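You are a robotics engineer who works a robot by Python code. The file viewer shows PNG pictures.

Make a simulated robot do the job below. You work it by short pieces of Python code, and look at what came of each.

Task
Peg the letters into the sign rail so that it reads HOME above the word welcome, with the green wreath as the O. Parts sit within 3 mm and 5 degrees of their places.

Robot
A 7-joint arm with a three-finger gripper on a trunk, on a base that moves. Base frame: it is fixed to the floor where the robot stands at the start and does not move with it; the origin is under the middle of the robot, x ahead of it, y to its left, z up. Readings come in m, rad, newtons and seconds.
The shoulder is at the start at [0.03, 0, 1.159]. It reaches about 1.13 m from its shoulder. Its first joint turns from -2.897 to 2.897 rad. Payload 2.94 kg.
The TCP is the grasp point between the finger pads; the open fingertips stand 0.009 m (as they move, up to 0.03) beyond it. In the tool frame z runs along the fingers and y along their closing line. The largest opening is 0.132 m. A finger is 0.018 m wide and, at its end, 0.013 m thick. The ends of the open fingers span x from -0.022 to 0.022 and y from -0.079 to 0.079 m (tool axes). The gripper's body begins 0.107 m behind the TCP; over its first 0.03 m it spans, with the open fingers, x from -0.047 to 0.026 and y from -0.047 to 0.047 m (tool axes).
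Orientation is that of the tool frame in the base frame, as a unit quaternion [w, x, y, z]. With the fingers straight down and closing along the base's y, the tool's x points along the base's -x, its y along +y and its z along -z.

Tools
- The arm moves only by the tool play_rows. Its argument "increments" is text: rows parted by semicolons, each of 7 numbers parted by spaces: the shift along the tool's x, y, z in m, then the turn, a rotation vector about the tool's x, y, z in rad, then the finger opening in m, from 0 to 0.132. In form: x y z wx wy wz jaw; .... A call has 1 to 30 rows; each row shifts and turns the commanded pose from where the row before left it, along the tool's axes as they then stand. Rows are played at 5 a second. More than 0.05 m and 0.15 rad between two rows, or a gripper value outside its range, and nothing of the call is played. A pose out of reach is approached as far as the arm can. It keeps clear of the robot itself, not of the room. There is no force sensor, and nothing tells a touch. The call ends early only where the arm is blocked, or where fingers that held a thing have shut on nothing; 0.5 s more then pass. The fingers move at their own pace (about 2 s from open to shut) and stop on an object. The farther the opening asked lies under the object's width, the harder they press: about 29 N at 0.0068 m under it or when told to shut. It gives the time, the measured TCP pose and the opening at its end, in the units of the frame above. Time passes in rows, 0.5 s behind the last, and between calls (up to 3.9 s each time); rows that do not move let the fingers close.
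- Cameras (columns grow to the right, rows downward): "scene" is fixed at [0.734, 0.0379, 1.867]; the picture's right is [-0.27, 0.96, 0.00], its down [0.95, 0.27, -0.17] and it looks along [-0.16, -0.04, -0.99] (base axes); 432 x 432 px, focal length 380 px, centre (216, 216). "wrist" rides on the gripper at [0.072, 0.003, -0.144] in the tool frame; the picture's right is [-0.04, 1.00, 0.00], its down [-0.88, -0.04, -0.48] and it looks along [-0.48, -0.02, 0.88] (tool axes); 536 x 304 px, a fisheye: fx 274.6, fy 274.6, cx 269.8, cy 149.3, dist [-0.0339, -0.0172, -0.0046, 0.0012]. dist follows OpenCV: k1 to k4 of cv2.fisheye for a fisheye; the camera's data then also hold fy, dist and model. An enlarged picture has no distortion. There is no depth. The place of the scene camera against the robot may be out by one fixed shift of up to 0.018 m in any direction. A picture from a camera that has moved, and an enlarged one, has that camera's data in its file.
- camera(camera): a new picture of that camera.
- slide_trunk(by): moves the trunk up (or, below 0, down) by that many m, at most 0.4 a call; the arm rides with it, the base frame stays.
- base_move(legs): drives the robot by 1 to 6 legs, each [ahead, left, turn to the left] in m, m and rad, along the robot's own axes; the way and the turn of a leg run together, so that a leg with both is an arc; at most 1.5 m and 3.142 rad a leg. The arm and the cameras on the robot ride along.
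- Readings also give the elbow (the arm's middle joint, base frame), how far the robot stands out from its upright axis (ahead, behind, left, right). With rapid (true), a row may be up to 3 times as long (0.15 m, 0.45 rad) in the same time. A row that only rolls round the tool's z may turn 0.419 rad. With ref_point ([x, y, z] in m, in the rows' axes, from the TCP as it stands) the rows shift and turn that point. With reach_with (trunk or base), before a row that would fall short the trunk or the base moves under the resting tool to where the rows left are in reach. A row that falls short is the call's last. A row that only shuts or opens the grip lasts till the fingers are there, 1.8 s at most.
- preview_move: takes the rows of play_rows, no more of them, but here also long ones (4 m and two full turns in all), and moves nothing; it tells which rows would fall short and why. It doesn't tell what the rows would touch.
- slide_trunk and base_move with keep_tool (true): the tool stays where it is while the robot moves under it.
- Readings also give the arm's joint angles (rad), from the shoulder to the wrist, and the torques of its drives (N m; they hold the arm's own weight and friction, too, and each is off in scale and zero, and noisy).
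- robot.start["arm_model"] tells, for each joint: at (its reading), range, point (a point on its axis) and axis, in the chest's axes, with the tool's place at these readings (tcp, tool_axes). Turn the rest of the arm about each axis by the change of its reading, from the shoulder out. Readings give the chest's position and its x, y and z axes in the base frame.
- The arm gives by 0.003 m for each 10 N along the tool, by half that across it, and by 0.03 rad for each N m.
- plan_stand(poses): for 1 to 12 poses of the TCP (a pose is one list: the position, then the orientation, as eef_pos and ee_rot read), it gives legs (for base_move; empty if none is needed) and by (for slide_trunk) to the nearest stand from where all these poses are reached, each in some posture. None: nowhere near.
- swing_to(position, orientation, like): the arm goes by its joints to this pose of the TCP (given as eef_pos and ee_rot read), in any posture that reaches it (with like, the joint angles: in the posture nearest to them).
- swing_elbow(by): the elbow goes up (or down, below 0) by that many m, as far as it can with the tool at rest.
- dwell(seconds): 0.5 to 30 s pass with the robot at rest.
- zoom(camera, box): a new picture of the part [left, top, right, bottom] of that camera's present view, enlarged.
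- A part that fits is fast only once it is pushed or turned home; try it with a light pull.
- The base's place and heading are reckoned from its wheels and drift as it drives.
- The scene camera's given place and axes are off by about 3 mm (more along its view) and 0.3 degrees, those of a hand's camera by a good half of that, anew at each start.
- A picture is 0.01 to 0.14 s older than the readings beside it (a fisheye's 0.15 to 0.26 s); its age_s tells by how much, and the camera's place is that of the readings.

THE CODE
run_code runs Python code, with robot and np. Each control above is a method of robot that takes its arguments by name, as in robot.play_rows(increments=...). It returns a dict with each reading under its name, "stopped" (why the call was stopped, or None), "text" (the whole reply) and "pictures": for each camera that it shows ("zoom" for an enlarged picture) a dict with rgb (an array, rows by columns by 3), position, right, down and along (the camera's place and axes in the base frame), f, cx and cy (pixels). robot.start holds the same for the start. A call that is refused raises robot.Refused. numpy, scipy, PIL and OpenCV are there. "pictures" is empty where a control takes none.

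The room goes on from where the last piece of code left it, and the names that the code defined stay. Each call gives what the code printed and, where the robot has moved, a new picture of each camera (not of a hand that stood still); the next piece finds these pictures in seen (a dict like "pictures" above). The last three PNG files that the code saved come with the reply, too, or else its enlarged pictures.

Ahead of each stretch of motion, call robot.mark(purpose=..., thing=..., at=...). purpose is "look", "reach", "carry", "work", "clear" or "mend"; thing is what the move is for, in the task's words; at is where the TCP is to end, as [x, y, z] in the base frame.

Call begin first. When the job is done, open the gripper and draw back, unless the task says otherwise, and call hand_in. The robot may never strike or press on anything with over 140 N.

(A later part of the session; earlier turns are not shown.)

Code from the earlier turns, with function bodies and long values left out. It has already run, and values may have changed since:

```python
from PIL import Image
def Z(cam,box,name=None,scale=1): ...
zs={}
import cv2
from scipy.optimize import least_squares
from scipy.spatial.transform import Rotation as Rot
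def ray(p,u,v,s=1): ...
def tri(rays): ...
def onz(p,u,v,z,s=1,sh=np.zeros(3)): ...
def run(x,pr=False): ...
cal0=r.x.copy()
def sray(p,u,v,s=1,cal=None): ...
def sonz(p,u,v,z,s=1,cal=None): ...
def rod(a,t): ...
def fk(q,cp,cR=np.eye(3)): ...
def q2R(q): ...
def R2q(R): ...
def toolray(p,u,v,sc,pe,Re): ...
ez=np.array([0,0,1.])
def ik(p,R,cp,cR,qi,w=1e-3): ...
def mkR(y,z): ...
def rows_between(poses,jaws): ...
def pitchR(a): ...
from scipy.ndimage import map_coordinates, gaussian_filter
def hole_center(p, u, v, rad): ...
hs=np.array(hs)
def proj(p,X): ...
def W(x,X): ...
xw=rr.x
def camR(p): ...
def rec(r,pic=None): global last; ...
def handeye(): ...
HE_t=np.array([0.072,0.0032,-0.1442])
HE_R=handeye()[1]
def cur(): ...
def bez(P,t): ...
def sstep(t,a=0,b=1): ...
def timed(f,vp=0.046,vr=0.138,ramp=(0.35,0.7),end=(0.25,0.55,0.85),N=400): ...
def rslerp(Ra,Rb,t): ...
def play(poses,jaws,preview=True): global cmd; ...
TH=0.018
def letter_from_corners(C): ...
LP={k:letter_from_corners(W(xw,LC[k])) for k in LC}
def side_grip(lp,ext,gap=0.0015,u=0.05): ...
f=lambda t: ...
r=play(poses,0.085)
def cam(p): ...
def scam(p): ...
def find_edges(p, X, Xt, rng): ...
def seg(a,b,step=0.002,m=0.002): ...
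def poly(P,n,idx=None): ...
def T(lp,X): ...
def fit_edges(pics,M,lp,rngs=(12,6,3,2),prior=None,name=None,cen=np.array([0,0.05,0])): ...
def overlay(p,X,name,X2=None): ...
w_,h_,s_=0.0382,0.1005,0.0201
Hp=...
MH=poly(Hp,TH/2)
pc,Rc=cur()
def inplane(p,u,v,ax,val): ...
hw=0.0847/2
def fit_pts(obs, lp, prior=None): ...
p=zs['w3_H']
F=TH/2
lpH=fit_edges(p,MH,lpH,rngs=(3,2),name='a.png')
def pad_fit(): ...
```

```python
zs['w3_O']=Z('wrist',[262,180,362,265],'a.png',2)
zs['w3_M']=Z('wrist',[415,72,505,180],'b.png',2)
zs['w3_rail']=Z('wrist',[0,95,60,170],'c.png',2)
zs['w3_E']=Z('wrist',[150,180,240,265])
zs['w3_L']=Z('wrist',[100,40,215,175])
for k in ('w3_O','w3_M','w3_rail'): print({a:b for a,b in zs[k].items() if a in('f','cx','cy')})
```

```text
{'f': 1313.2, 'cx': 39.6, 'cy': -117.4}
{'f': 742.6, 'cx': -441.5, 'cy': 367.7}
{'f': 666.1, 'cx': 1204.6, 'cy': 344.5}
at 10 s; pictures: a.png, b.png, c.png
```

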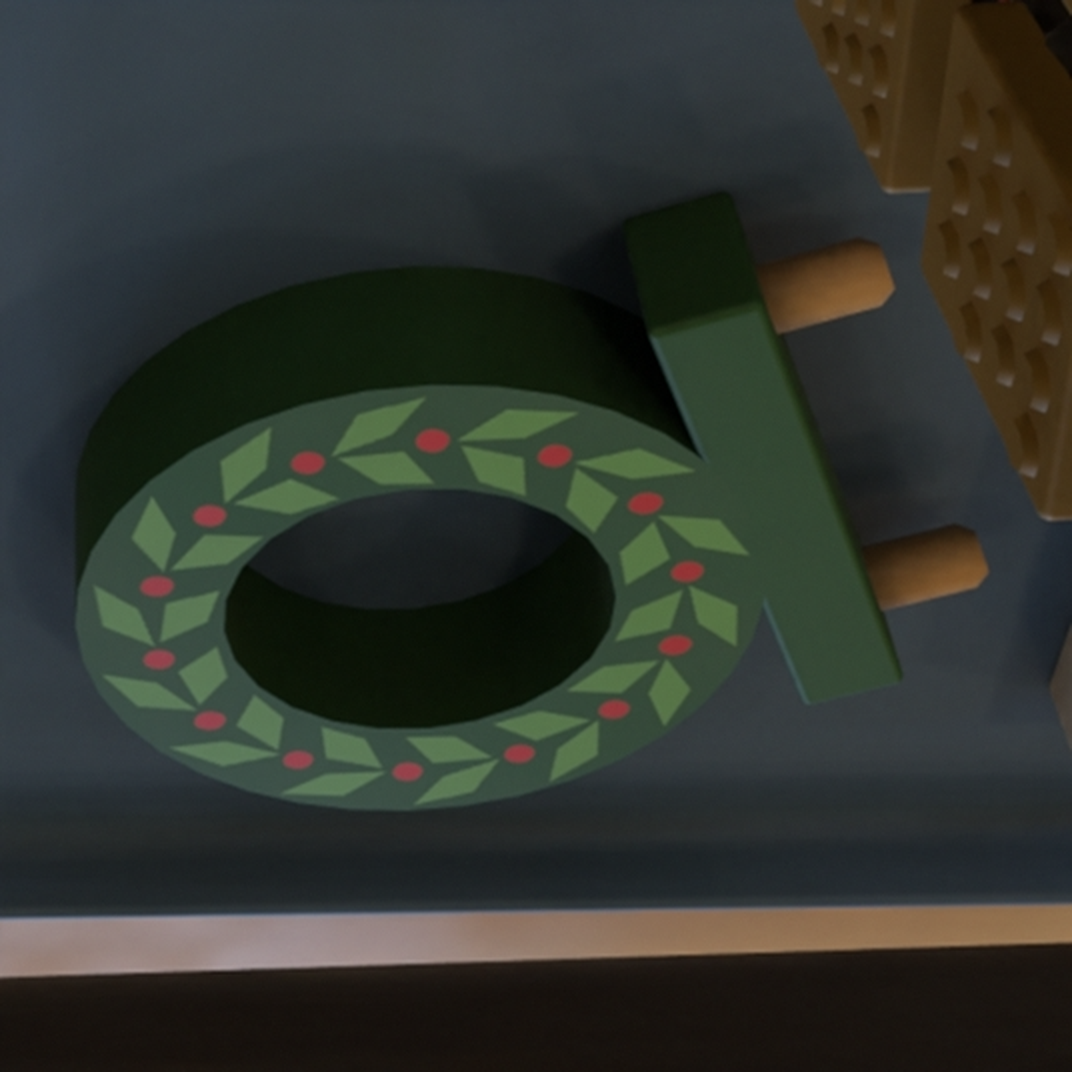

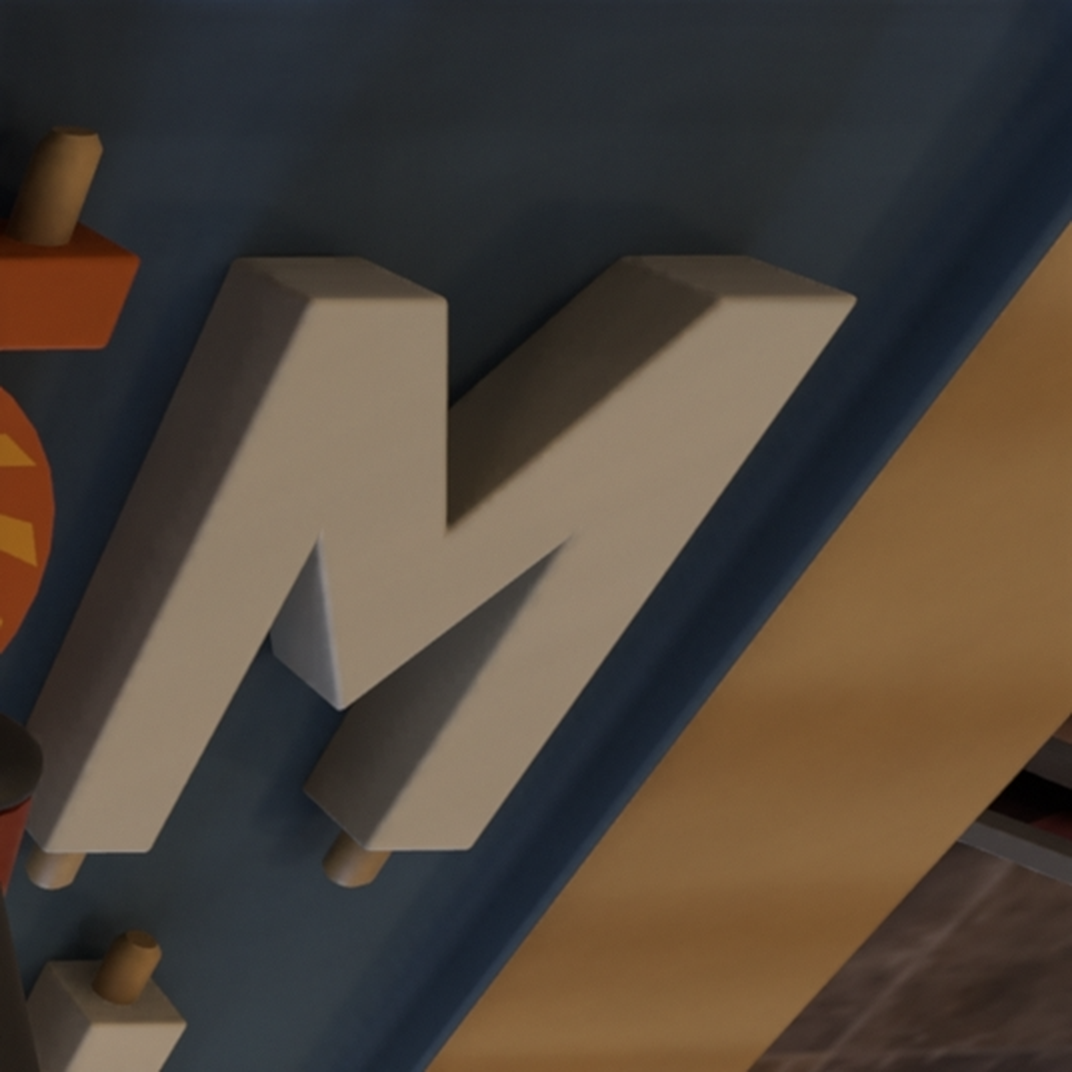

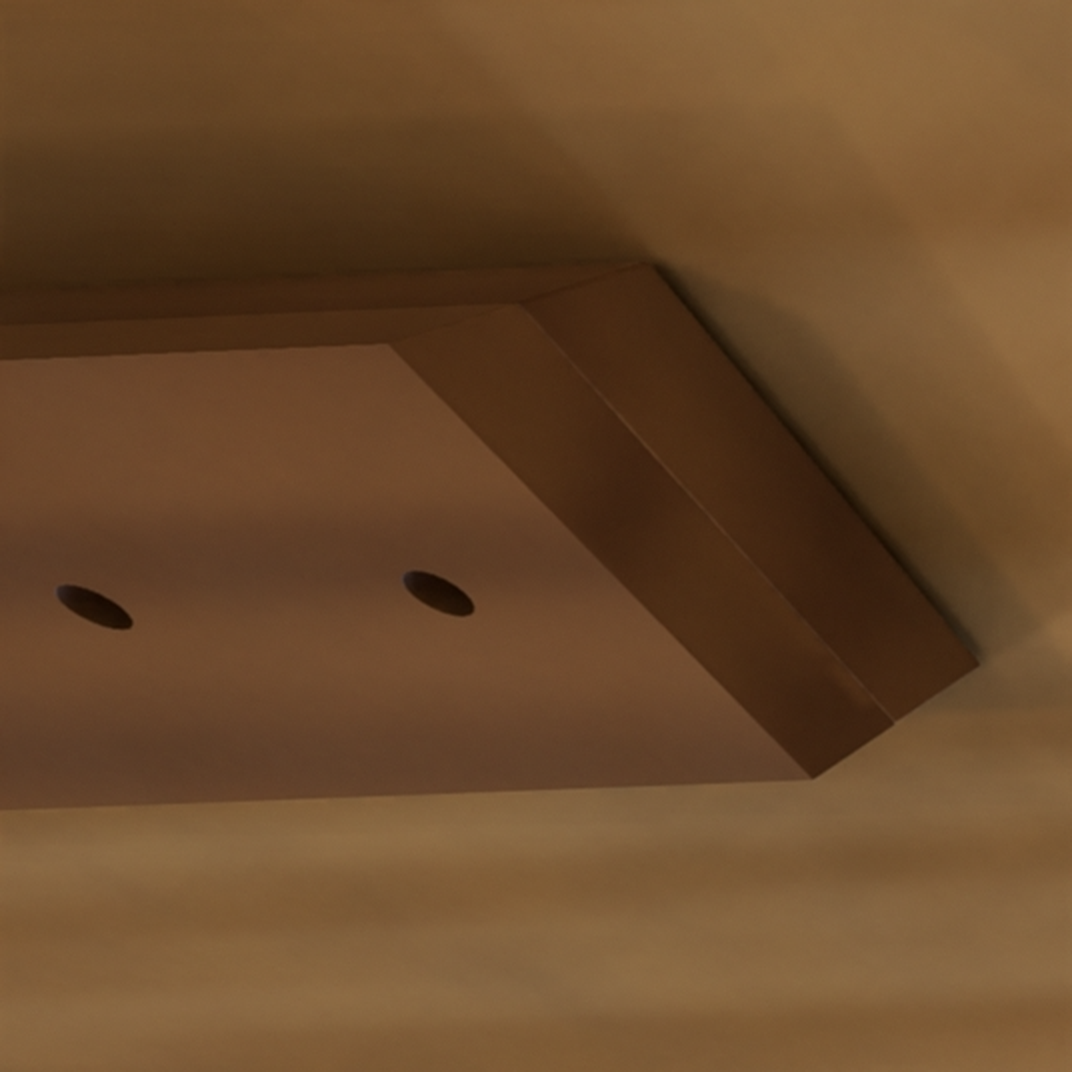

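```python
OB=[] # (name, view, pic, u, v, sigma px)
def ob(name,view,pic,u,v,sg=0.5): OB.append((name,view,zs[pic],u/2,v/2,sg))
def obh(name,view,pic,u,v,rad):
    u,v,A,B=hole_center(zs[pic],u/2,v/2,rad);OB.append((name,view,zs[pic],u,v,0.2))
for i,(u,v) in enumerate([(203,270),(423,317),(549,345),(770,392)]):obh('h%d'%(i+1),'S','railA',u,v,8.5)
for i,(u,v) in enumerate([(67,304),(289,352),(416,379),(639,427)]):obh('h%d'%(i+5),'S','railB',u,v,8.5)
for i,(u,v) in enumerate([(102,476),(245,457),(327,446),(472,427),(556,416),(704,396),(789,384),(940,364)]):obh('h%d'%(i+1),2,'w2_rail',u,v,5.8)
for i,(u,v) in zip((8,7,6,5,1),[(930,507.5),(796,520.5),(720,527.5),(588,540),(182.5,579)]):obh('h%d'%i,1,'w_rail',u,v,4.6)
ob('h8',3,'w3_rail',439,594);ob('h7',3,'w3_rail',94.5,607.5)
ob('r1','S','railB',797,294);ob('r1',1,'w_rail',991,411);ob('r1',3,'w3_rail',390,344)
ob('r2',2,'w2_rail',1002,475);ob('r2',1,'w_rail',1013,581);ob('r2',3,'w3_rail',814,778)
for n,a,b in [('Ebl',(337,187),(238,651)),('Ebr',(648,286),(476,645)),('Etl',(205,608),(210,888)),('Etr',(521,709),(430,884))]:ob(n,'S','E',*a);ob(n,1,'wLE',*b)
ob('Ebr',2,'w2_tray',459,918);ob('Etr',2,'w2_tray',416,1026);ob('Etl',2,'w2_tray',341,1027)
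for n,a,b in [('Hbl',(210,555),(289,987)),('Hbr',(526,622),(872,964)),('Htr',(604,208),(918,149)),('Htl',(292,142),(153,184))]:ob(n,'S','H',*a);ob(n,3,'w3_H',*b)
ob('Htr',2,'w2_tray',679,661);ob('Htl',2,'w2_tray',577,674);ob('Htr',1,'wLE',909,93)
for n,a,b in [('Mbr',(555,654),(472,849)),('Mtr',(636,233),(858,296)),('Mtl',(323,154),(309,298)),('Mv',(448,344),(446,532))]:ob(n,'S','M',*a);ob(n,3,'w3_M',*b)
ob('Mtr',2,'w2_tray',935,678);ob('Mbr',2,'w2_tray',841,827)
bs=[(403.5,288.5),(461.5,317.5),(502.5,368),(518,432),(505.5,496),(467.5,547.5),(410.5,576.5),(346,577),(288,548),(247.5,497),(232,433),(245,369),(283.5,318),(340,289.5)]
bw=[(555,456),(645,504),(687.5,572),(675,645.5),(613,709.5),(519,754),(408,772),(298,760),(210,720.5),(159,660),(157,587),(209.5,516),(308,463),(432.5,441)]
for i,(a,b) in enumerate(zip(bs,bw)):ob('B%d'%i,'S','O',*a,0.3);ob('B%d'%i,3,'w3_O',*b,0.3)
def bundle(verbose=True):
    names=sorted({o[0] for o in OB});views=sorted({o[1] for o in OB if o[1]!='S'})
    X0=np.array([tri([ray(o[2],o[3],o[4]) for o in OB if o[0]==n])[0] for n in names])
    nv=len(views)
    def camof(x,view,p):
        pos=np.array(p['position'],float);R=camR(p)
        if view=='S':pos=pos+x[0:3];R=Rot.from_rotvec(x[3:6]).as_matrix()@R
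        else:
            k=17+6*views.index(view);Rt=R@HE_R.T
            pos=pos+Rt@x[6:9]+x[k:k+3];R=Rot.from_rotvec(x[k+3:k+6]+Rt@x[9:12]).as_matrix()@R
        if view in('S',1):
            Rz=rod(ez,x[14]);c=np.array([0.28,-0.31,0]);pos=Rz@(pos-c)+c+np.r_[x[12:14],0];R=Rz@R
        return pos,R
    ix=[names.index(o[0]) for o in OB]
    def f(x):
        X=x[17+6*nv:].reshape(-1,3);r=[];C={}
        for (n,view,p,u,v,sg),i in zip(OB,ix):
            if view not in C:C[view]=camof(x,view,p)
            pos,R=C[view];d=R.T@(X[i]-pos);r+=[(p['cx']+p['f']*d[0]/d[2]-u)/sg,(p['cy']+p['f']*d[1]/d[2]-v)/sg]
        zz=[(X[i,2]-(x[15] if n[0] in 'hr' else x[16]))/2e-4 for i,n in enumerate(names)]
        V=x[17:17+6*nv].reshape(-1,6)
        return np.r_[r,zz,x[:3]/0.011,x[3:6]/0.004,x[6:9]/0.0015,x[9:12]/0.0025,x[12:14]/0.008,x[14]/0.01,(V[:,:3]/0.0006).ravel(),(V[:,3:]/0.0012).ravel()]
    x0=np.r_[np.zeros(15),0.79,0.775,np.zeros(6*nv),X0.ravel()]
    r=least_squares(f,x0,x_scale=1e-3,loss='soft_l1',f_scale=2);x=r.x
    print('rms',np.std(r.fun),'\nscene',x[:6],'\nhandeye',x[6:12],'\nodo',x[12:15],'z',x[15:17],'\n',x[17:17+6*nv].reshape(-1,6))
    P=dict(zip(names,x[17+6*nv:].reshape(-1,3)))
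    print('scale',np.linalg.norm(P['h8']-P['h1'])/np.linalg.norm(hs[7]-hs[0]))
    return x,P,lambda view,p:camof(x,view,p)
xb,PB,camB=bundle()
for n in ('h1','h8','Hbl','Hbr','Htr','Htl'):print(n,PB[n])
```

```text
rms 19.87762788275211 
scene [ 0.0569  0.0101 -0.0236  0.0011  0.0436 -0.0004] 
handeye [ 0.0012 -0.0002 -0.0004 -0.0033  0.0021  0.0013] 
odo [ 0.0012 -0.0031 -0.0036] z [0.797  0.7824] 
 [[-0.0001 -0.      0.0011  0.001  -0.     -0.    ]
 [-0.      0.001  -0.0003  0.0011  0.0001 -0.0005]
 [-0.     -0.001  -0.0005 -0.0016  0.0003  0.0001]]
scale 0.9846657809811712
h1 [ 0.6741 -0.4827  0.7969]
h8 [ 0.6552 -0.165   0.7971]
Hbl [0.6852 0.1064 0.7824]
Hbr [0.6805 0.1812 0.7824]
Htr [0.5819 0.1752 0.7824]
Htl [0.5864 0.1004 0.7826]
at 10 s; pictures: none, as the robot has not moved
```

```python
OB=[o for o in OB if o[0][0]!='B']
bw=bw[-1:]+bw[:-1]
for i,(a,b) in enumerate(zip(bs,bw)):ob('B%d'%i,'S','O',*a,0.3);ob('B%d'%i,3,'w3_O',*b,0.3)
xb,PB,camB=bundle()
for n in ('h1','h8','Hbl','Hbr','Htr','Htl'):print(n,PB[n])
print([round(np.linalg.norm(PB['h%d'%i]-PB['h%d'%(i+1)]),5) for i in range(1,8)])
print(np.linalg.norm(PB['Hbl']-PB['Hbr']),np.linalg.norm(PB['Hbl']-PB['Htl']),np.linalg.norm(PB['r1']-PB['r2']))
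```

```text
rms 0.4953233252152606 
scene [ 0.0123  0.009  -0.0168  0.0028 -0.0002  0.0009] 
handeye [ 0.0011 -0.0002 -0.0003 -0.0035  0.0016  0.0012] 
odo [-0.0001 -0.0033 -0.0033] z [0.7957 0.7812] 
 [[-0.     -0.      0.0008  0.0012 -0.0012 -0.0001]
 [ 0.      0.0004  0.0001  0.0006 -0.0001  0.    ]
 [-0.     -0.0004 -0.0011 -0.0011  0.0017 -0.0003]]
scale 0.9877307662602133
h1 [ 0.6746 -0.4837  0.7956]
h8 [ 0.6554 -0.165   0.7958]
Hbl [0.6854 0.107  0.7812]
Hbr [0.6807 0.182  0.7812]
Htr [0.582  0.176  0.7811]
Htl [0.5865 0.1009 0.7812]
[np.float64(0.05593), np.float64(0.03193), np.float64(0.05587), np.float64(0.0319), np.float64(0.05586), np.float64(0.03193), np.float64(0.05582)]
0.07516897462933128 0.09908971159259719 0.0792749313575791
at 10 s; pictures: none, as the robot has not moved
```

```python
dHE_t=np.array([0.0012,-0.0015,-0.0003]);dHE_r=np.array([-0.0035,0.0016,0.0012])
def wc(p):
    q=dict(p);R=camR(p);Rt=R@HE_R.T
    q['position']=np.array(p['position'],float)+Rt@dHE_t;R=Rot.from_rotvec(Rt@dHE_r).as_matrix()@R
    q['right'],q['down'],q['along']=R.T;return q
def scam(p):
    q=dict(p);pos,R=camB('S',p);q['position']=pos;q['right'],q['down'],q['along']=R.T;return q
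TH=0.017;F=TH/2;w_,h_,s_,cb=0.0377,0.0992,0.0196,0.0178;SP=0.05587;PITCH=0.0878
Hp=[(-w_,0),(-w_+s_,0),(-w_+s_,h_/2-cb/2),(w_-s_,h_/2-cb/2),(w_-s_,0),(w_,0),(w_,h_),(w_-s_,h_),(w_-s_,h_/2+cb/2),(-w_+s_,h_/2+cb/2),(-w_+s_,h_),(-w_,h_)]
MH=poly(Hp,F)
p=wc(zs['w3_H'])
lpH=fit_pts([(p,(-w_,0,F),(289,987)),(p,(w_,0,F),(872,964)),(p,(w_,h_,F),(918,149)),(p,(-w_,h_,F),(153,184))],LP['H'])
lpH=fit_edges(p,MH,lpH,rngs=(3,2));print(lpH[0],lpH[1].T)
def flat(lp):
    c=T(lp,[0,0.05,0]);u=lp[1][:,1].copy();u[2]=0;u/=np.linalg.norm(u);return c-0.05*u,np.c_[np.cross(u,ez),u,ez]
pg,Rg=side_grip(flat(lpH),0.0277,gap=0.0018)
p0,Rc=cur();print(p0,pg)
def line(pb,Rb,vp=0.02,vr=0.1,start=None,**k):
    pa,Ra=start or cur()
    return timed(lambda t:(pa+(pb-pa)*t,rslerp(Ra,Rb,t)),vp=vp,vr=vr,N=20,**k)[0]
def descend(pg,Rg,vp=0.02):
    p0,Rc=cur();up=np.r_[pg[:2],p0[2]]
    return timed(lambda t:(p0+(up-p0)*sstep(t,0,0.55)+(pg-up)*t,rslerp(Rc,Rg,sstep(t,0,0.55))),vp=vp,N=100)[0]
robot.mark(purpose='reach',thing='letter H',at=pg.tolist())
r=play(descend(pg,Rg),0.085)
zs['w4_H']=Z('wrist',[170,40,365,215],'a.png',2)
```

```text
pts res [ 0.  0. -0.  0.  0.  0. -0. -0.]
fit n 238 median res 0.11 inl 0.99
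[0.6838 0.1438 0.7735] [[-0.061   0.9981  0.0016]
 [-0.9981 -0.061  -0.0015]
 [-0.0014 -0.0017  1.    ]]
[0.6298 0.145  0.8456] [0.6301 0.1405 0.7972]
rows 5 stopped None t 11.0 open 0.0847 
 tcp(cam) [0.6303 0.1417 0.7966] eef [0.6296 0.1407 0.7973] 
 err [ 0.0002  0.0012 -0.0007] [ 0.0011 -0.0038 -0.0006] 
 q [-1.028, 0.565, 0.778, 1.456, -0.436, 0.279, 1.372] tq [0.14, -32.34, -17.09, -3.68, 0.11, -0.62, 0.55] chest [0.2875, -0.3063, 1.2428]
at 11 s; pictures: scene, wrist, a.png
```

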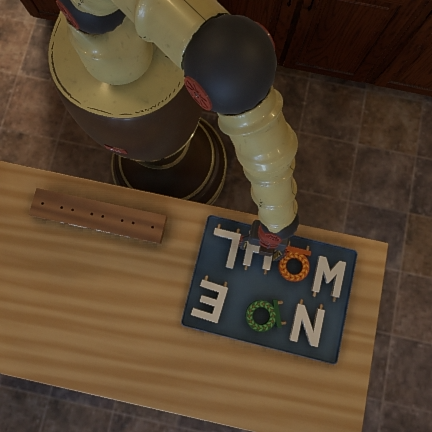

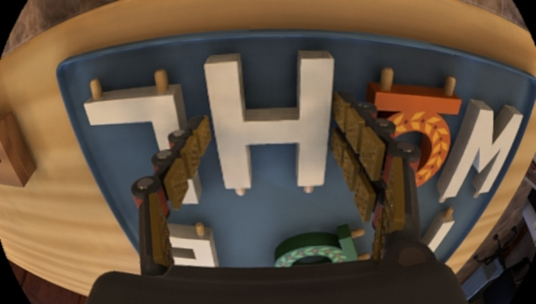

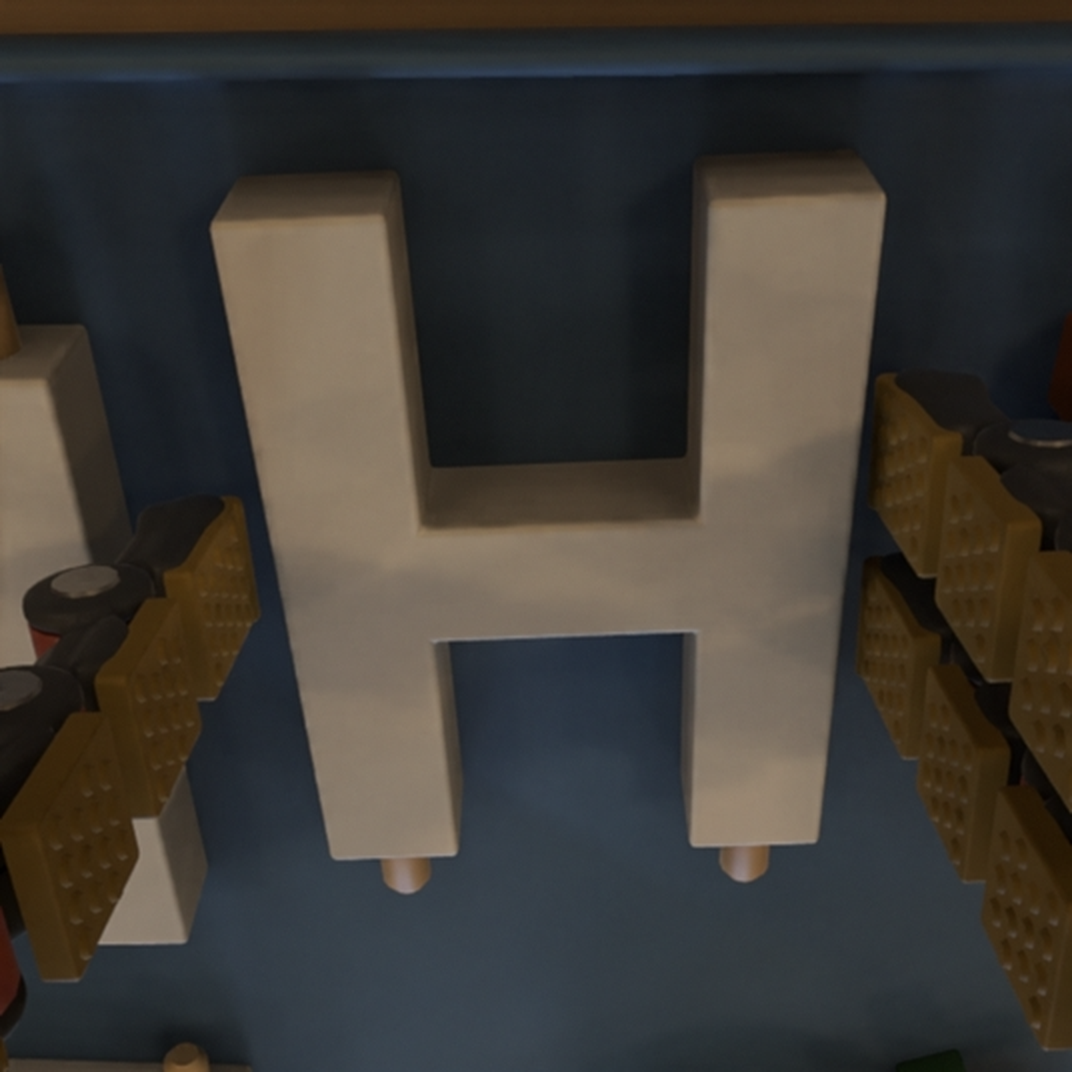

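```python
def intool(lp):
    p,R=cur();return R.T@(lp[0]-p),R.T@lp[1]
def toworld(lt,pose=None):
    p,R=pose or cur();return p+R@lt[0],R@lt[1]
p=wc(zs['w4_H'])
l=fit_pts([(p,(-w_,0,F),(332,860)),(p,(w_,0,F),(819,842)),(p,(w_,h_,F),(886,194)),(p,(-w_,h_,F),(210,223))],lpH)
lpH=fit_edges(p,MH,l,rngs=(3,2));print(lpH[0],lpH[1].T);lt=intool(lpH);print('centre in tool',T(lt,[0,0.05,0]))
def grip(j):
    r=robot.play_rows(increments='0 0 0 0 0 0 %.4f'%j);rec(r);print('open',r['opening'],'t',r['time'],r['stopped'],cur()[0],r['joint torques']);return r
if abs(T(lt,[0,0.05,0])[1])<0.003:
    r=grip(0.06)
    zs['w5_H']=Z('wrist',[170,40,365,215],'a.png',2)
```

```text
pts res [ 0.2 -0.1 -0.4  0.3  0.1 -0.4  0.   0.3]
fit n 238 median res 0.11 inl 1.0
[0.6846 0.1454 0.7705] [[-0.0595  0.9982  0.0017]
 [-0.9982 -0.0595 -0.0051]
 [-0.005  -0.002   1.    ]]
centre in tool [-0.0006  0.0005  0.0267]
open 0.076 t 11.9 None [0.6296 0.1425 0.7964] [0.38, -31.66, -17.13, -3.97, 0.1, -0.47, 0.53]
at 12 s; pictures: scene, wrist, a.png
```

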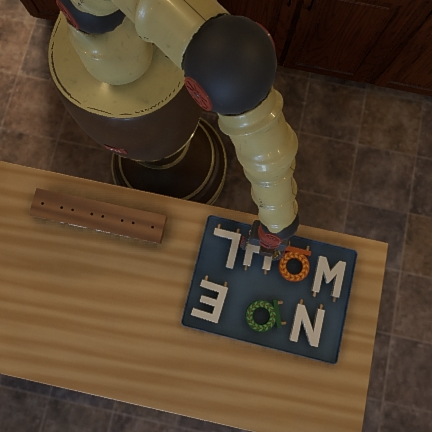

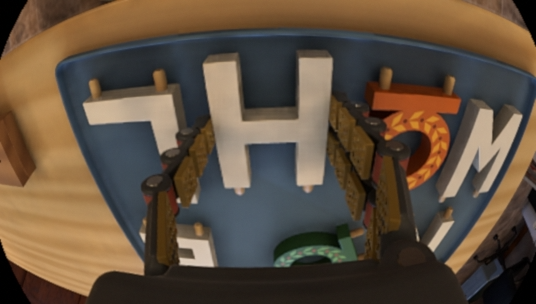

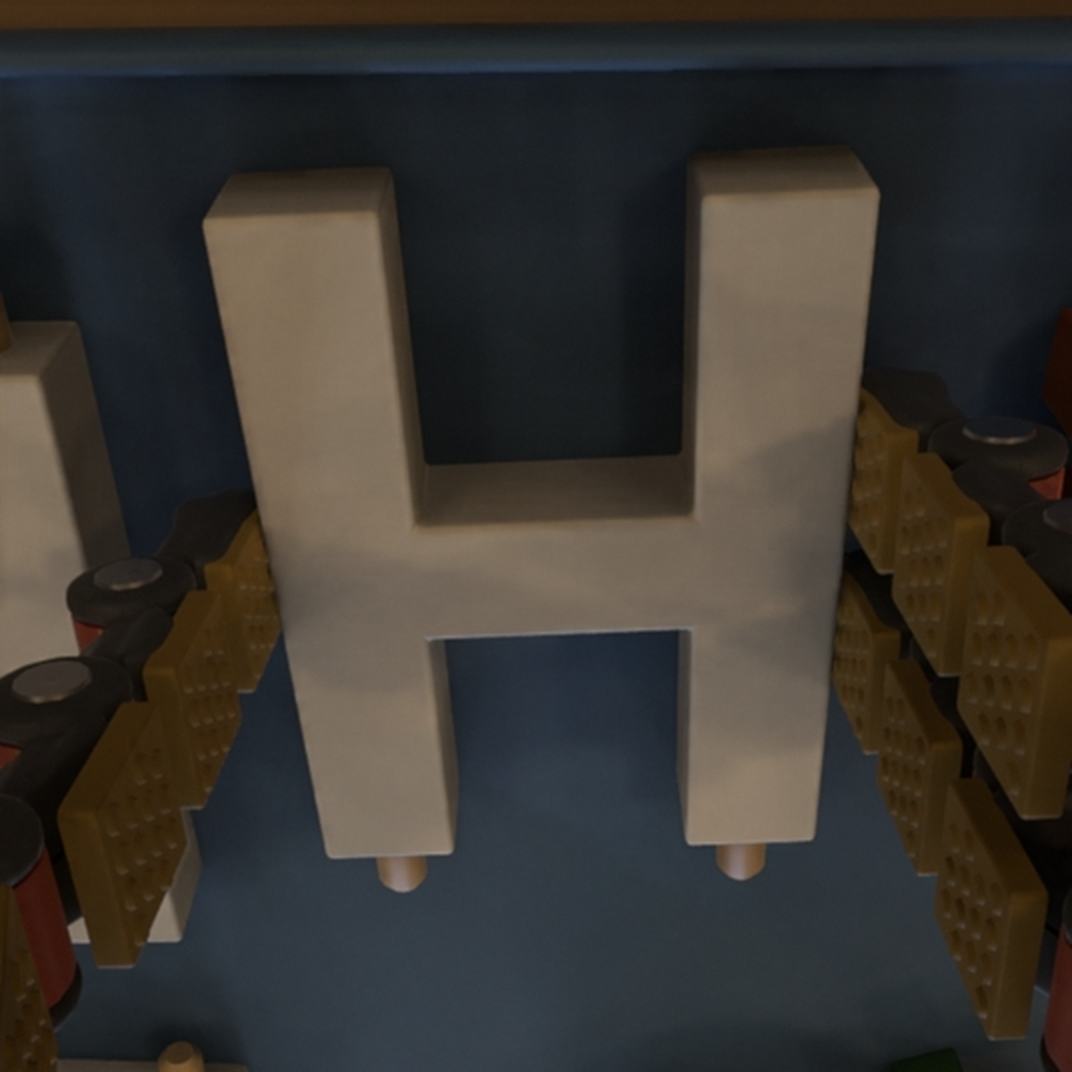

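```python
p=wc(zs['w5_H'])
l=fit_edges(p,MH,toworld(lt),rngs=(5,3,2));ltH=intool(l);print(ltH[0],ltH[1].T)
e2=PB['h8']-PB['h1'];e2[2]=0;e2/=np.linalg.norm(e2);e1=np.cross(e2,ez)
rail=((PB['h8']+PB['h1'])/2,np.c_[e2,ez,e1])
SL={k:(i-1.5)*PITCH for i,k in enumerate('HOME')}
def tool_for(lt,rail,k,hgt,off=(0,0)):
    Rt=rail[1]@lt[1].T;return T(rail,[SL[k]+off[0],hgt,off[1]])-Rt@lt[0],Rt
PEG=0.015
box=np.array([[a,b,c] for a in(-w_,w_) for b in(-PEG,h_) for c in(-F,F)])
def carry_path(lt,goal,up0=0.17,up1=0.07,a=0.1,b=0.92,rot=None,cen=(0,0.05,0),mid=None):
    p0,Ra=cur();ct=T(lt,cen);c0_=p0+Ra@ct;c1=goal[0]+goal[1]@ct
    P=[c0_,c0_+ez*up0*0.6,c0_+ez*up0]+(mid or [])+[c1+ez*up1,c1]
    def f(t):
        R=rot(t) if rot else rslerp(Ra,goal[1],sstep(t,a,b));return bez(P,t)-R@ct,R
    return f
goal=tool_for(ltH,rail,'H',PEG+0.012)
poses,tt=timed(carry_path(ltH,goal))
q=np.array(last['r']['joint angles']);cp=np.array(last['r']['chest position']);cR=np.array(last['r']['chest axes']).T
for ps in poses:
    q,ep,er=ik(*ps,cp,cR,q);B=T(toworld(ltH,ps),box);print(ps[0],'low %.3f'%B[:,2].min(),q.round(2),round(ep,4))
print(robot.preview_move(increments=';'.join(rows_between(poses,[0.06]*len(poses))))['text'])
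```

```text
fit n 237 median res 0.12 inl 0.94
[-0.0497 -0.0002  0.0335] [[ 0.0008  1.     -0.0001]
 [ 0.9906 -0.0008 -0.1367]
 [-0.1367 -0.     -0.9906]]
[0.6296 0.1425 0.7964] low 0.761 [-1.03  0.58  0.77  1.45 -0.42  0.28  1.35] 0.0
[0.6296 0.1424 0.8117] low 0.777 [-1.03  0.55  0.76  1.47 -0.4   0.29  1.33] 0.0
[0.6299 0.1387 0.8422] low 0.807 [-1.02  0.5   0.73  1.53 -0.36  0.32  1.28] 0.0
[0.634  0.1185 0.8783] low 0.837 [-0.95  0.44  0.69  1.58 -0.06  0.41  0.93] 0.0
[0.6392 0.0921 0.8978] low 0.848 [-0.86  0.42  0.68  1.57  0.14  0.54  0.67] 0.0
[0.6447 0.0626 0.9106] low 0.853 [-0.77  0.42  0.66  1.56  0.24  0.68  0.5 ] 0.0
[0.6502 0.0298 0.9198] low 0.856 [-0.68  0.45  0.64  1.54  0.28  0.83  0.38] 0.0
[ 0.6558 -0.0062  0.9264] low 0.858 [-0.59  0.49  0.63  1.52  0.3   0.97  0.3 ] 0.0
[ 0.6614 -0.0456  0.9309] low 0.858 [-0.5   0.54  0.61  1.49  0.28  1.1   0.23] 0.0
[ 0.6669 -0.0883  0.9334] low 0.858 [-0.42  0.6   0.59  1.45  0.25  1.23  0.17] 0.0
[ 0.672  -0.132   0.9341] low 0.857 [-0.33  0.67  0.57  1.41  0.21  1.35  0.12] 0.0
[ 0.6767 -0.1756  0.9333] low 0.856 [-0.25  0.75  0.56  1.36  0.16  1.46  0.08] 0.0
[ 0.681  -0.2193  0.9312] low 0.855 [-0.18  0.82  0.54  1.32  0.1   1.56  0.04] 0.0
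[ 0.6849 -0.263   0.9279] low 0.853 [-0.11  0.89  0.52  1.27  0.04  1.65  0.01] 0.0
[ 0.6886 -0.3065  0.9233] low 0.850 [-0.04  0.97  0.5   1.22 -0.03  1.73 -0.02] 0.0
[ 0.6919 -0.3499  0.9171] low 0.846 [ 0.03  1.04  0.47  1.16 -0.1   1.81 -0.05] 0.0
[ 0.6951 -0.3929  0.9087] low 0.839 [ 0.1   1.12  0.45  1.1  -0.17  1.87 -0.08] 0.0
[ 0.6975 -0.4286  0.8981] low 0.829 [ 0.15  1.18  0.43  1.05 -0.23  1.91 -0.11] 0.0
[ 0.6989 -0.4494  0.8862] low 0.817 [ 0.18  1.22  0.41  1.02 -0.26  1.91 -0.13] 0.0
[ 0.6992 -0.454   0.8765] low 0.808 [ 0.19  1.24  0.41  1.   -0.27  1.91 -0.13] 0.0
every row is in reach
at 12 s; pictures: scene, wrist
```

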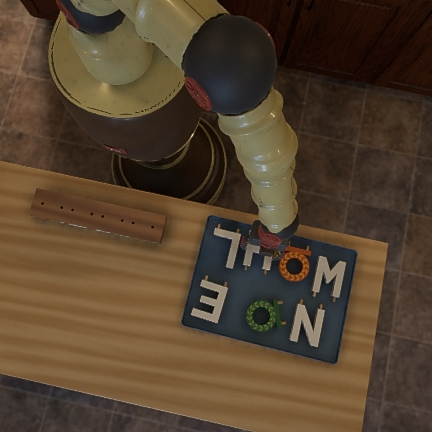

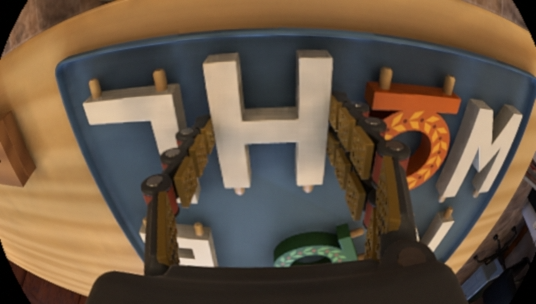

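```python
robot.mark(purpose='carry',thing='letter H',at=tool_for(ltH,rail,'H',0)[0].tolist())
r=play(poses,0.06)
zs['w6_H']=Z('wrist',[170,40,365,215],'a.png',2)
zs['w6_all']=Z('wrist',[180,140,460,270],'b.png',2)
```

```text
rows 19 stopped None t 16.7 open 0.076 
 tcp(cam) [ 0.7015 -0.4527  0.8804] eef [ 0.7007 -0.4543  0.8805] 
 err [0.0023 0.0013 0.0039] [-0.0037 -0.0021 -0.0047] 
 q [0.182, 1.227, 0.38, 1.058, -0.262, 1.888, -0.115] tq [0.2, -38.24, -16.32, -3.41, -0.1, 2.1, 0.41] chest [0.29, -0.3132, 1.2427]
at 17 s; pictures: scene, wrist, a.png, b.png
```

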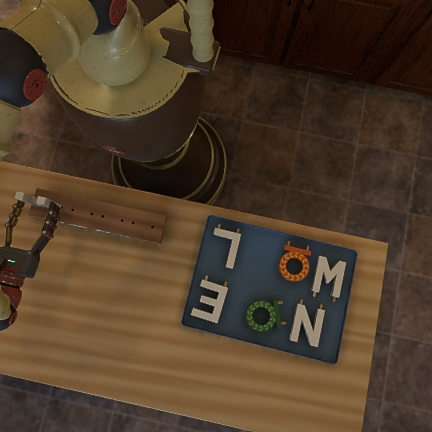

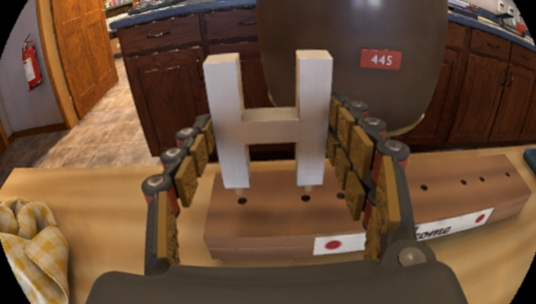

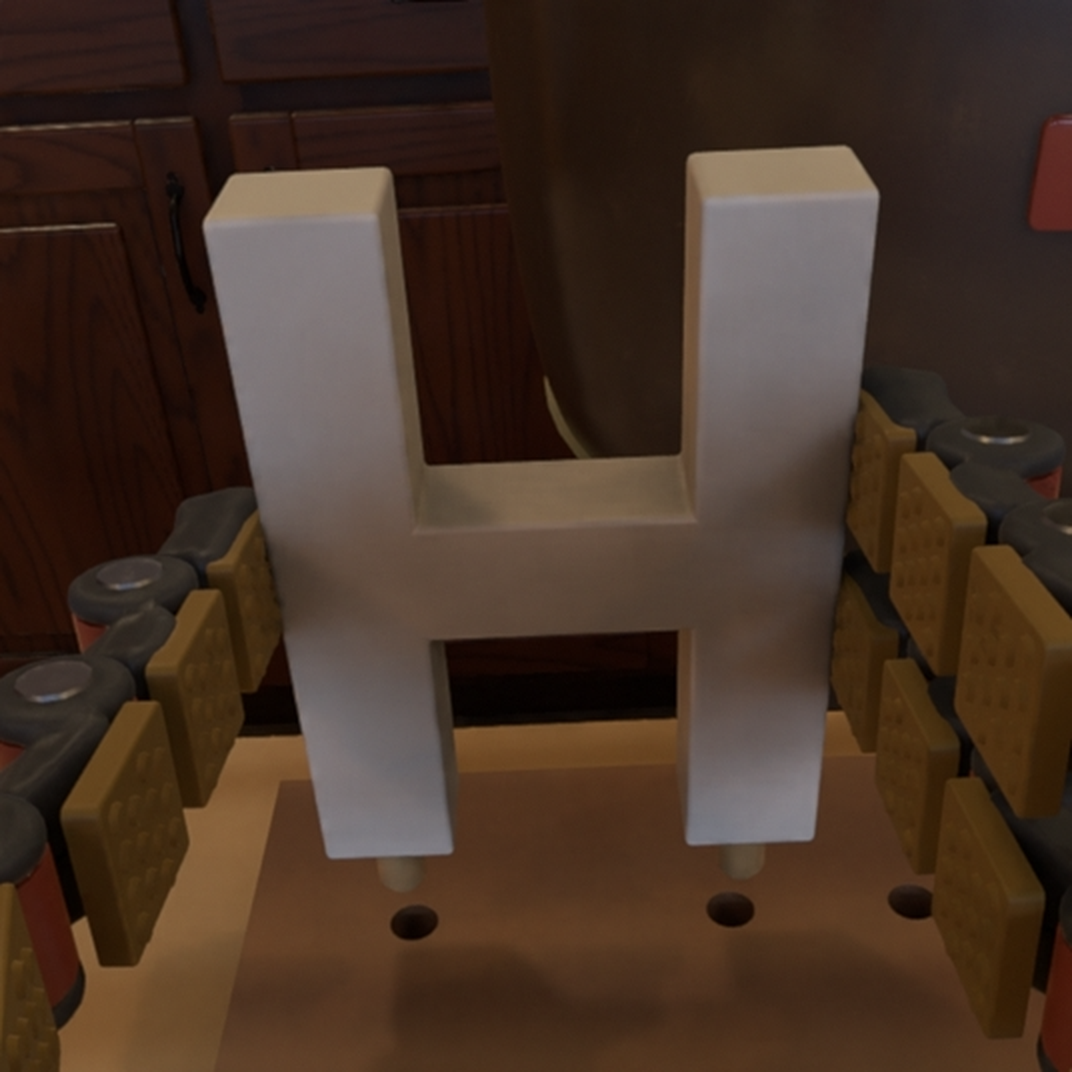

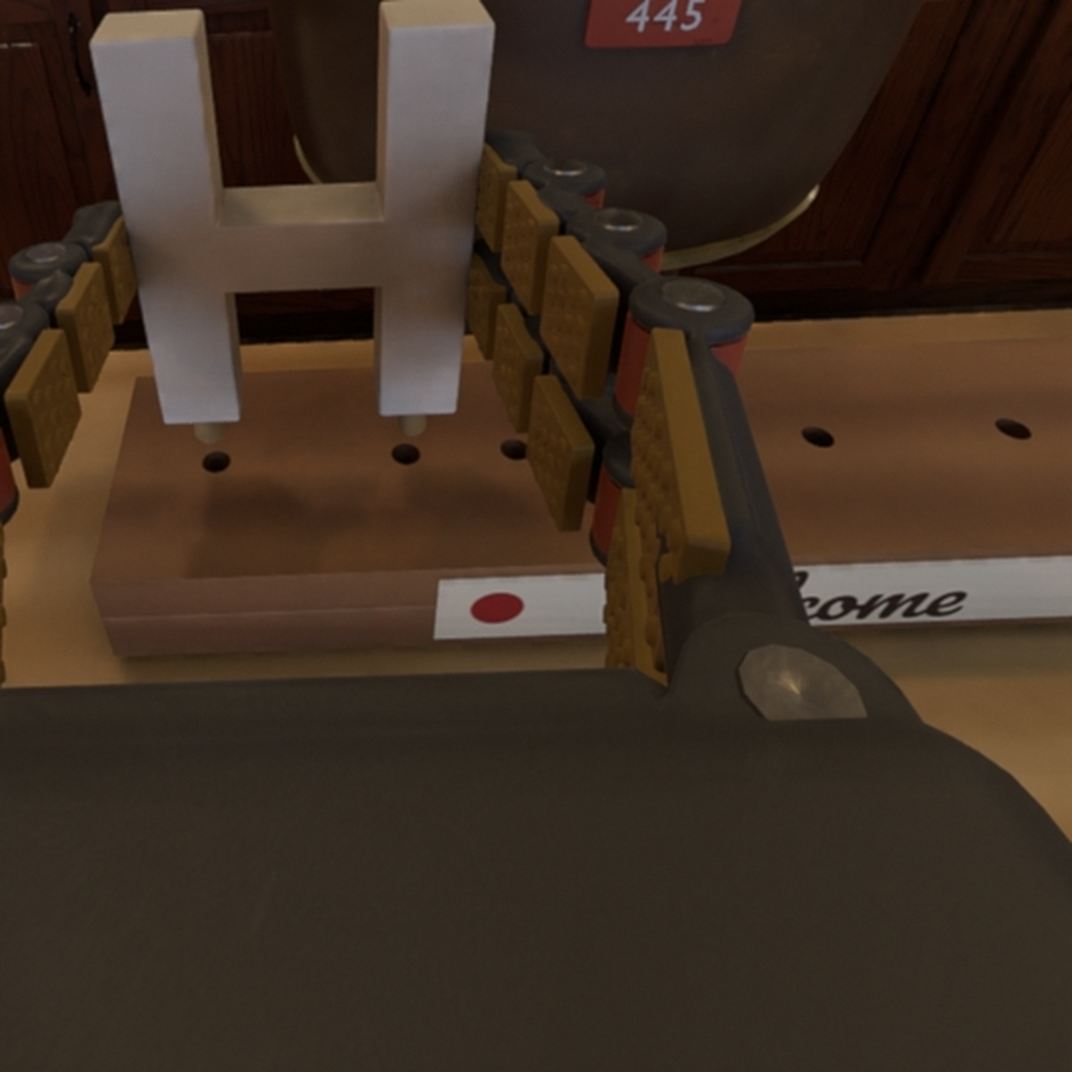

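```python
def fish(X,p=None):
    d=last['cR'].T@(np.array(X)-last['cp']);rho=np.hypot(d[0],d[1]);t=np.arctan2(rho,d[2])
    td=t*(1-0.0339*t**2-0.0172*t**4-0.0046*t**6+0.0012*t**8)
    return np.array([269.8+274.6*td*d[0]/rho,149.3+274.6*td*d[1]/rho])
def zoom_at(Xs,name=None,m=8,mn=80):
    uv=np.array([fish(X) for X in Xs]);a=uv.min(0)-m;b=uv.max(0)+m;c=(a+b)/2;h=np.maximum((b-a)/2,mn/2)
    a=np.maximum(c-h,0);b=np.minimum(c+h,[536,304])
    return wc(Z('wrist',[int(a[0]),int(a[1]),int(b[0]),int(b[1])],name,2))
def circ(c,rad,a1,a2,n=24,t0=0,t1=2*np.pi):
    t=np.linspace(t0,t1,n,endpoint=False)[:,None];g=lambda t:np.array(c)+rad*(np.cos(t)*np.array(a1)+np.sin(t)*np.array(a2))
    return np.c_[g(t),g(t+0.01)]
HX=np.array([SL[k]+sg*SP/2 for k in 'HOME' for sg in(-1,1)])
print((PB['r1']-rail[0])@rail[1],(PB['r2']-rail[0])@rail[1])
RL,RW=0.1896,0.0396
def holes_model(idx): return np.vstack([circ([HX[i],0,0],0.00413,[1,0,0],[0,0,1]) for i in idx])
MRe=np.vstack([seg([-RL,0,-RW],[RL,0,-RW],0.004),seg([-RL,0,RW],[RL,0,RW],0.004),seg([-RL,0,-RW],[-RL,0,RW],0.004),seg([RL,0,-RW],[RL,0,RW],0.004)])
level=lambda sg:(lambda l:l[1][:2,1]/sg)
pA=wc(zs['w6_H']);pB=wc(zs['w6_all'])
lH=fit_edges(pA,MH,toworld(ltH),rngs=(5,3,2));ltH=intool(lH);print('in tool',ltH[0],ltH[1].T)
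rl=fit_pts([(pA,(HX[0],0,0),(414,922)),(pA,(HX[1],0,0),(730,909)),(pB,(HX[4],0,0),(818,437)),(pB,(HX[5],0,0),(1013,429)),(pA,(-RL,0,-RW),(280,781)),(pB,(-RL,0,RW),(90,583))],rail,level(0.005))
pC=zoom_at(T(rl,[[HX[0],0,0],[HX[1],0,0],[HX[0],0.03,0]]),m=14)
pD=zoom_at(T(rl,[[HX[5],0,0],[RL,0,RW],[RL,0,-RW]]))
rl=fit_edges([pB,pA,pC,pD],np.vstack([holes_model([0,1,4,5,6,7]),MRe]),rl,rngs=(4,3,2),name='b.png')
print(rl[0],rl[1].T)
def rel(l,rl,k):
    out=[]
    for sg in(-1,1):
        X=(T(l,[sg*SP/2,-PEG,0])-rl[0])@rl[1]-[SL[k]+sg*SP/2,0,0];out.append(X)
    print('peg tips (along, up, front) mm',(np.array(out)*1000).round(2).tolist(),'rot deg',np.degrees(Rot.from_matrix(rl[1].T@l[1]).as_rotvec()).round(2))
    return np.array(out)
rel(lH,rl,'H')
PR=0.0039
def pegs_model(): return np.vstack([circ([sg*SP/2,y,0],rr_,[1,0,0],[0,0,1]) for sg in(-1,1) for y,rr_ in((-PEG,0.0025),(-PEG+0.0025,PR))])
overlay(pC,np.vstack([T(lH,pegs_model()[:,:3]),T(lH,MH[:,:3])]),'a.png',T(rl,holes_model([0,1])[:,:3]))
# peg shape from the side view of the wreath
pO=dict(zs['w3_O']);pO['position'],R_=camB(3,pO);pO['right'],pO['down'],pO['along']=R_.T
for uv in [(759,264),(858,238),(880,247),(895,288),(880,308),(781,334)]:print(uv,onz(pO,*uv,0.7812-F,2))
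print(onz(pO,762,303,0.7812,2),onz(pO,903,679,0.7812,2))
zs['s6']=Z('scene',[0,165,72,237],'c.png',2)
```

```text
[ 0.1895 -0.     -0.0398] [ 0.1896 -0.0001  0.0395]
fit n 224 median res 0.18 inl 0.92
in tool [-0.0497 -0.0002  0.0337] [[ 0.0004  1.      0.0021]
 [ 0.9899 -0.0001 -0.1419]
 [-0.1419  0.0021 -0.9899]]
pts res [ 0.2  0.2  0.4  0.2 -0.1 -0.  -0.1 -0.1 -0.1  0.2 -0.6 -0.6  0.2 -0.1]
fit n 480 median res 0.19 inl 0.95
[ 0.6618 -0.3238  0.7967] [[-0.057   0.9984  0.0014]
 [ 0.0072 -0.001   1.    ]
 [ 0.9983  0.057  -0.0072]]
peg tips (along, up, front) mm [[0.34, 15.18, 5.6], [0.34, 14.85, 5.57]] rot deg [-0.22  0.03 -0.34]
(759, 264) [0.7553 0.2245 0.7727]
(858, 238) [0.7511 0.2349 0.7727]
(880, 247) [0.7525 0.2376 0.7727]
(895, 288) [0.7591 0.2407 0.7727]
(880, 308) [0.7624 0.2396 0.7727]
(781, 334) [0.7669 0.229  0.7727]
[0.7524 0.2224 0.7812] [0.8204 0.252  0.7812]
at 17 s; pictures: b.png, a.png, c.png
```

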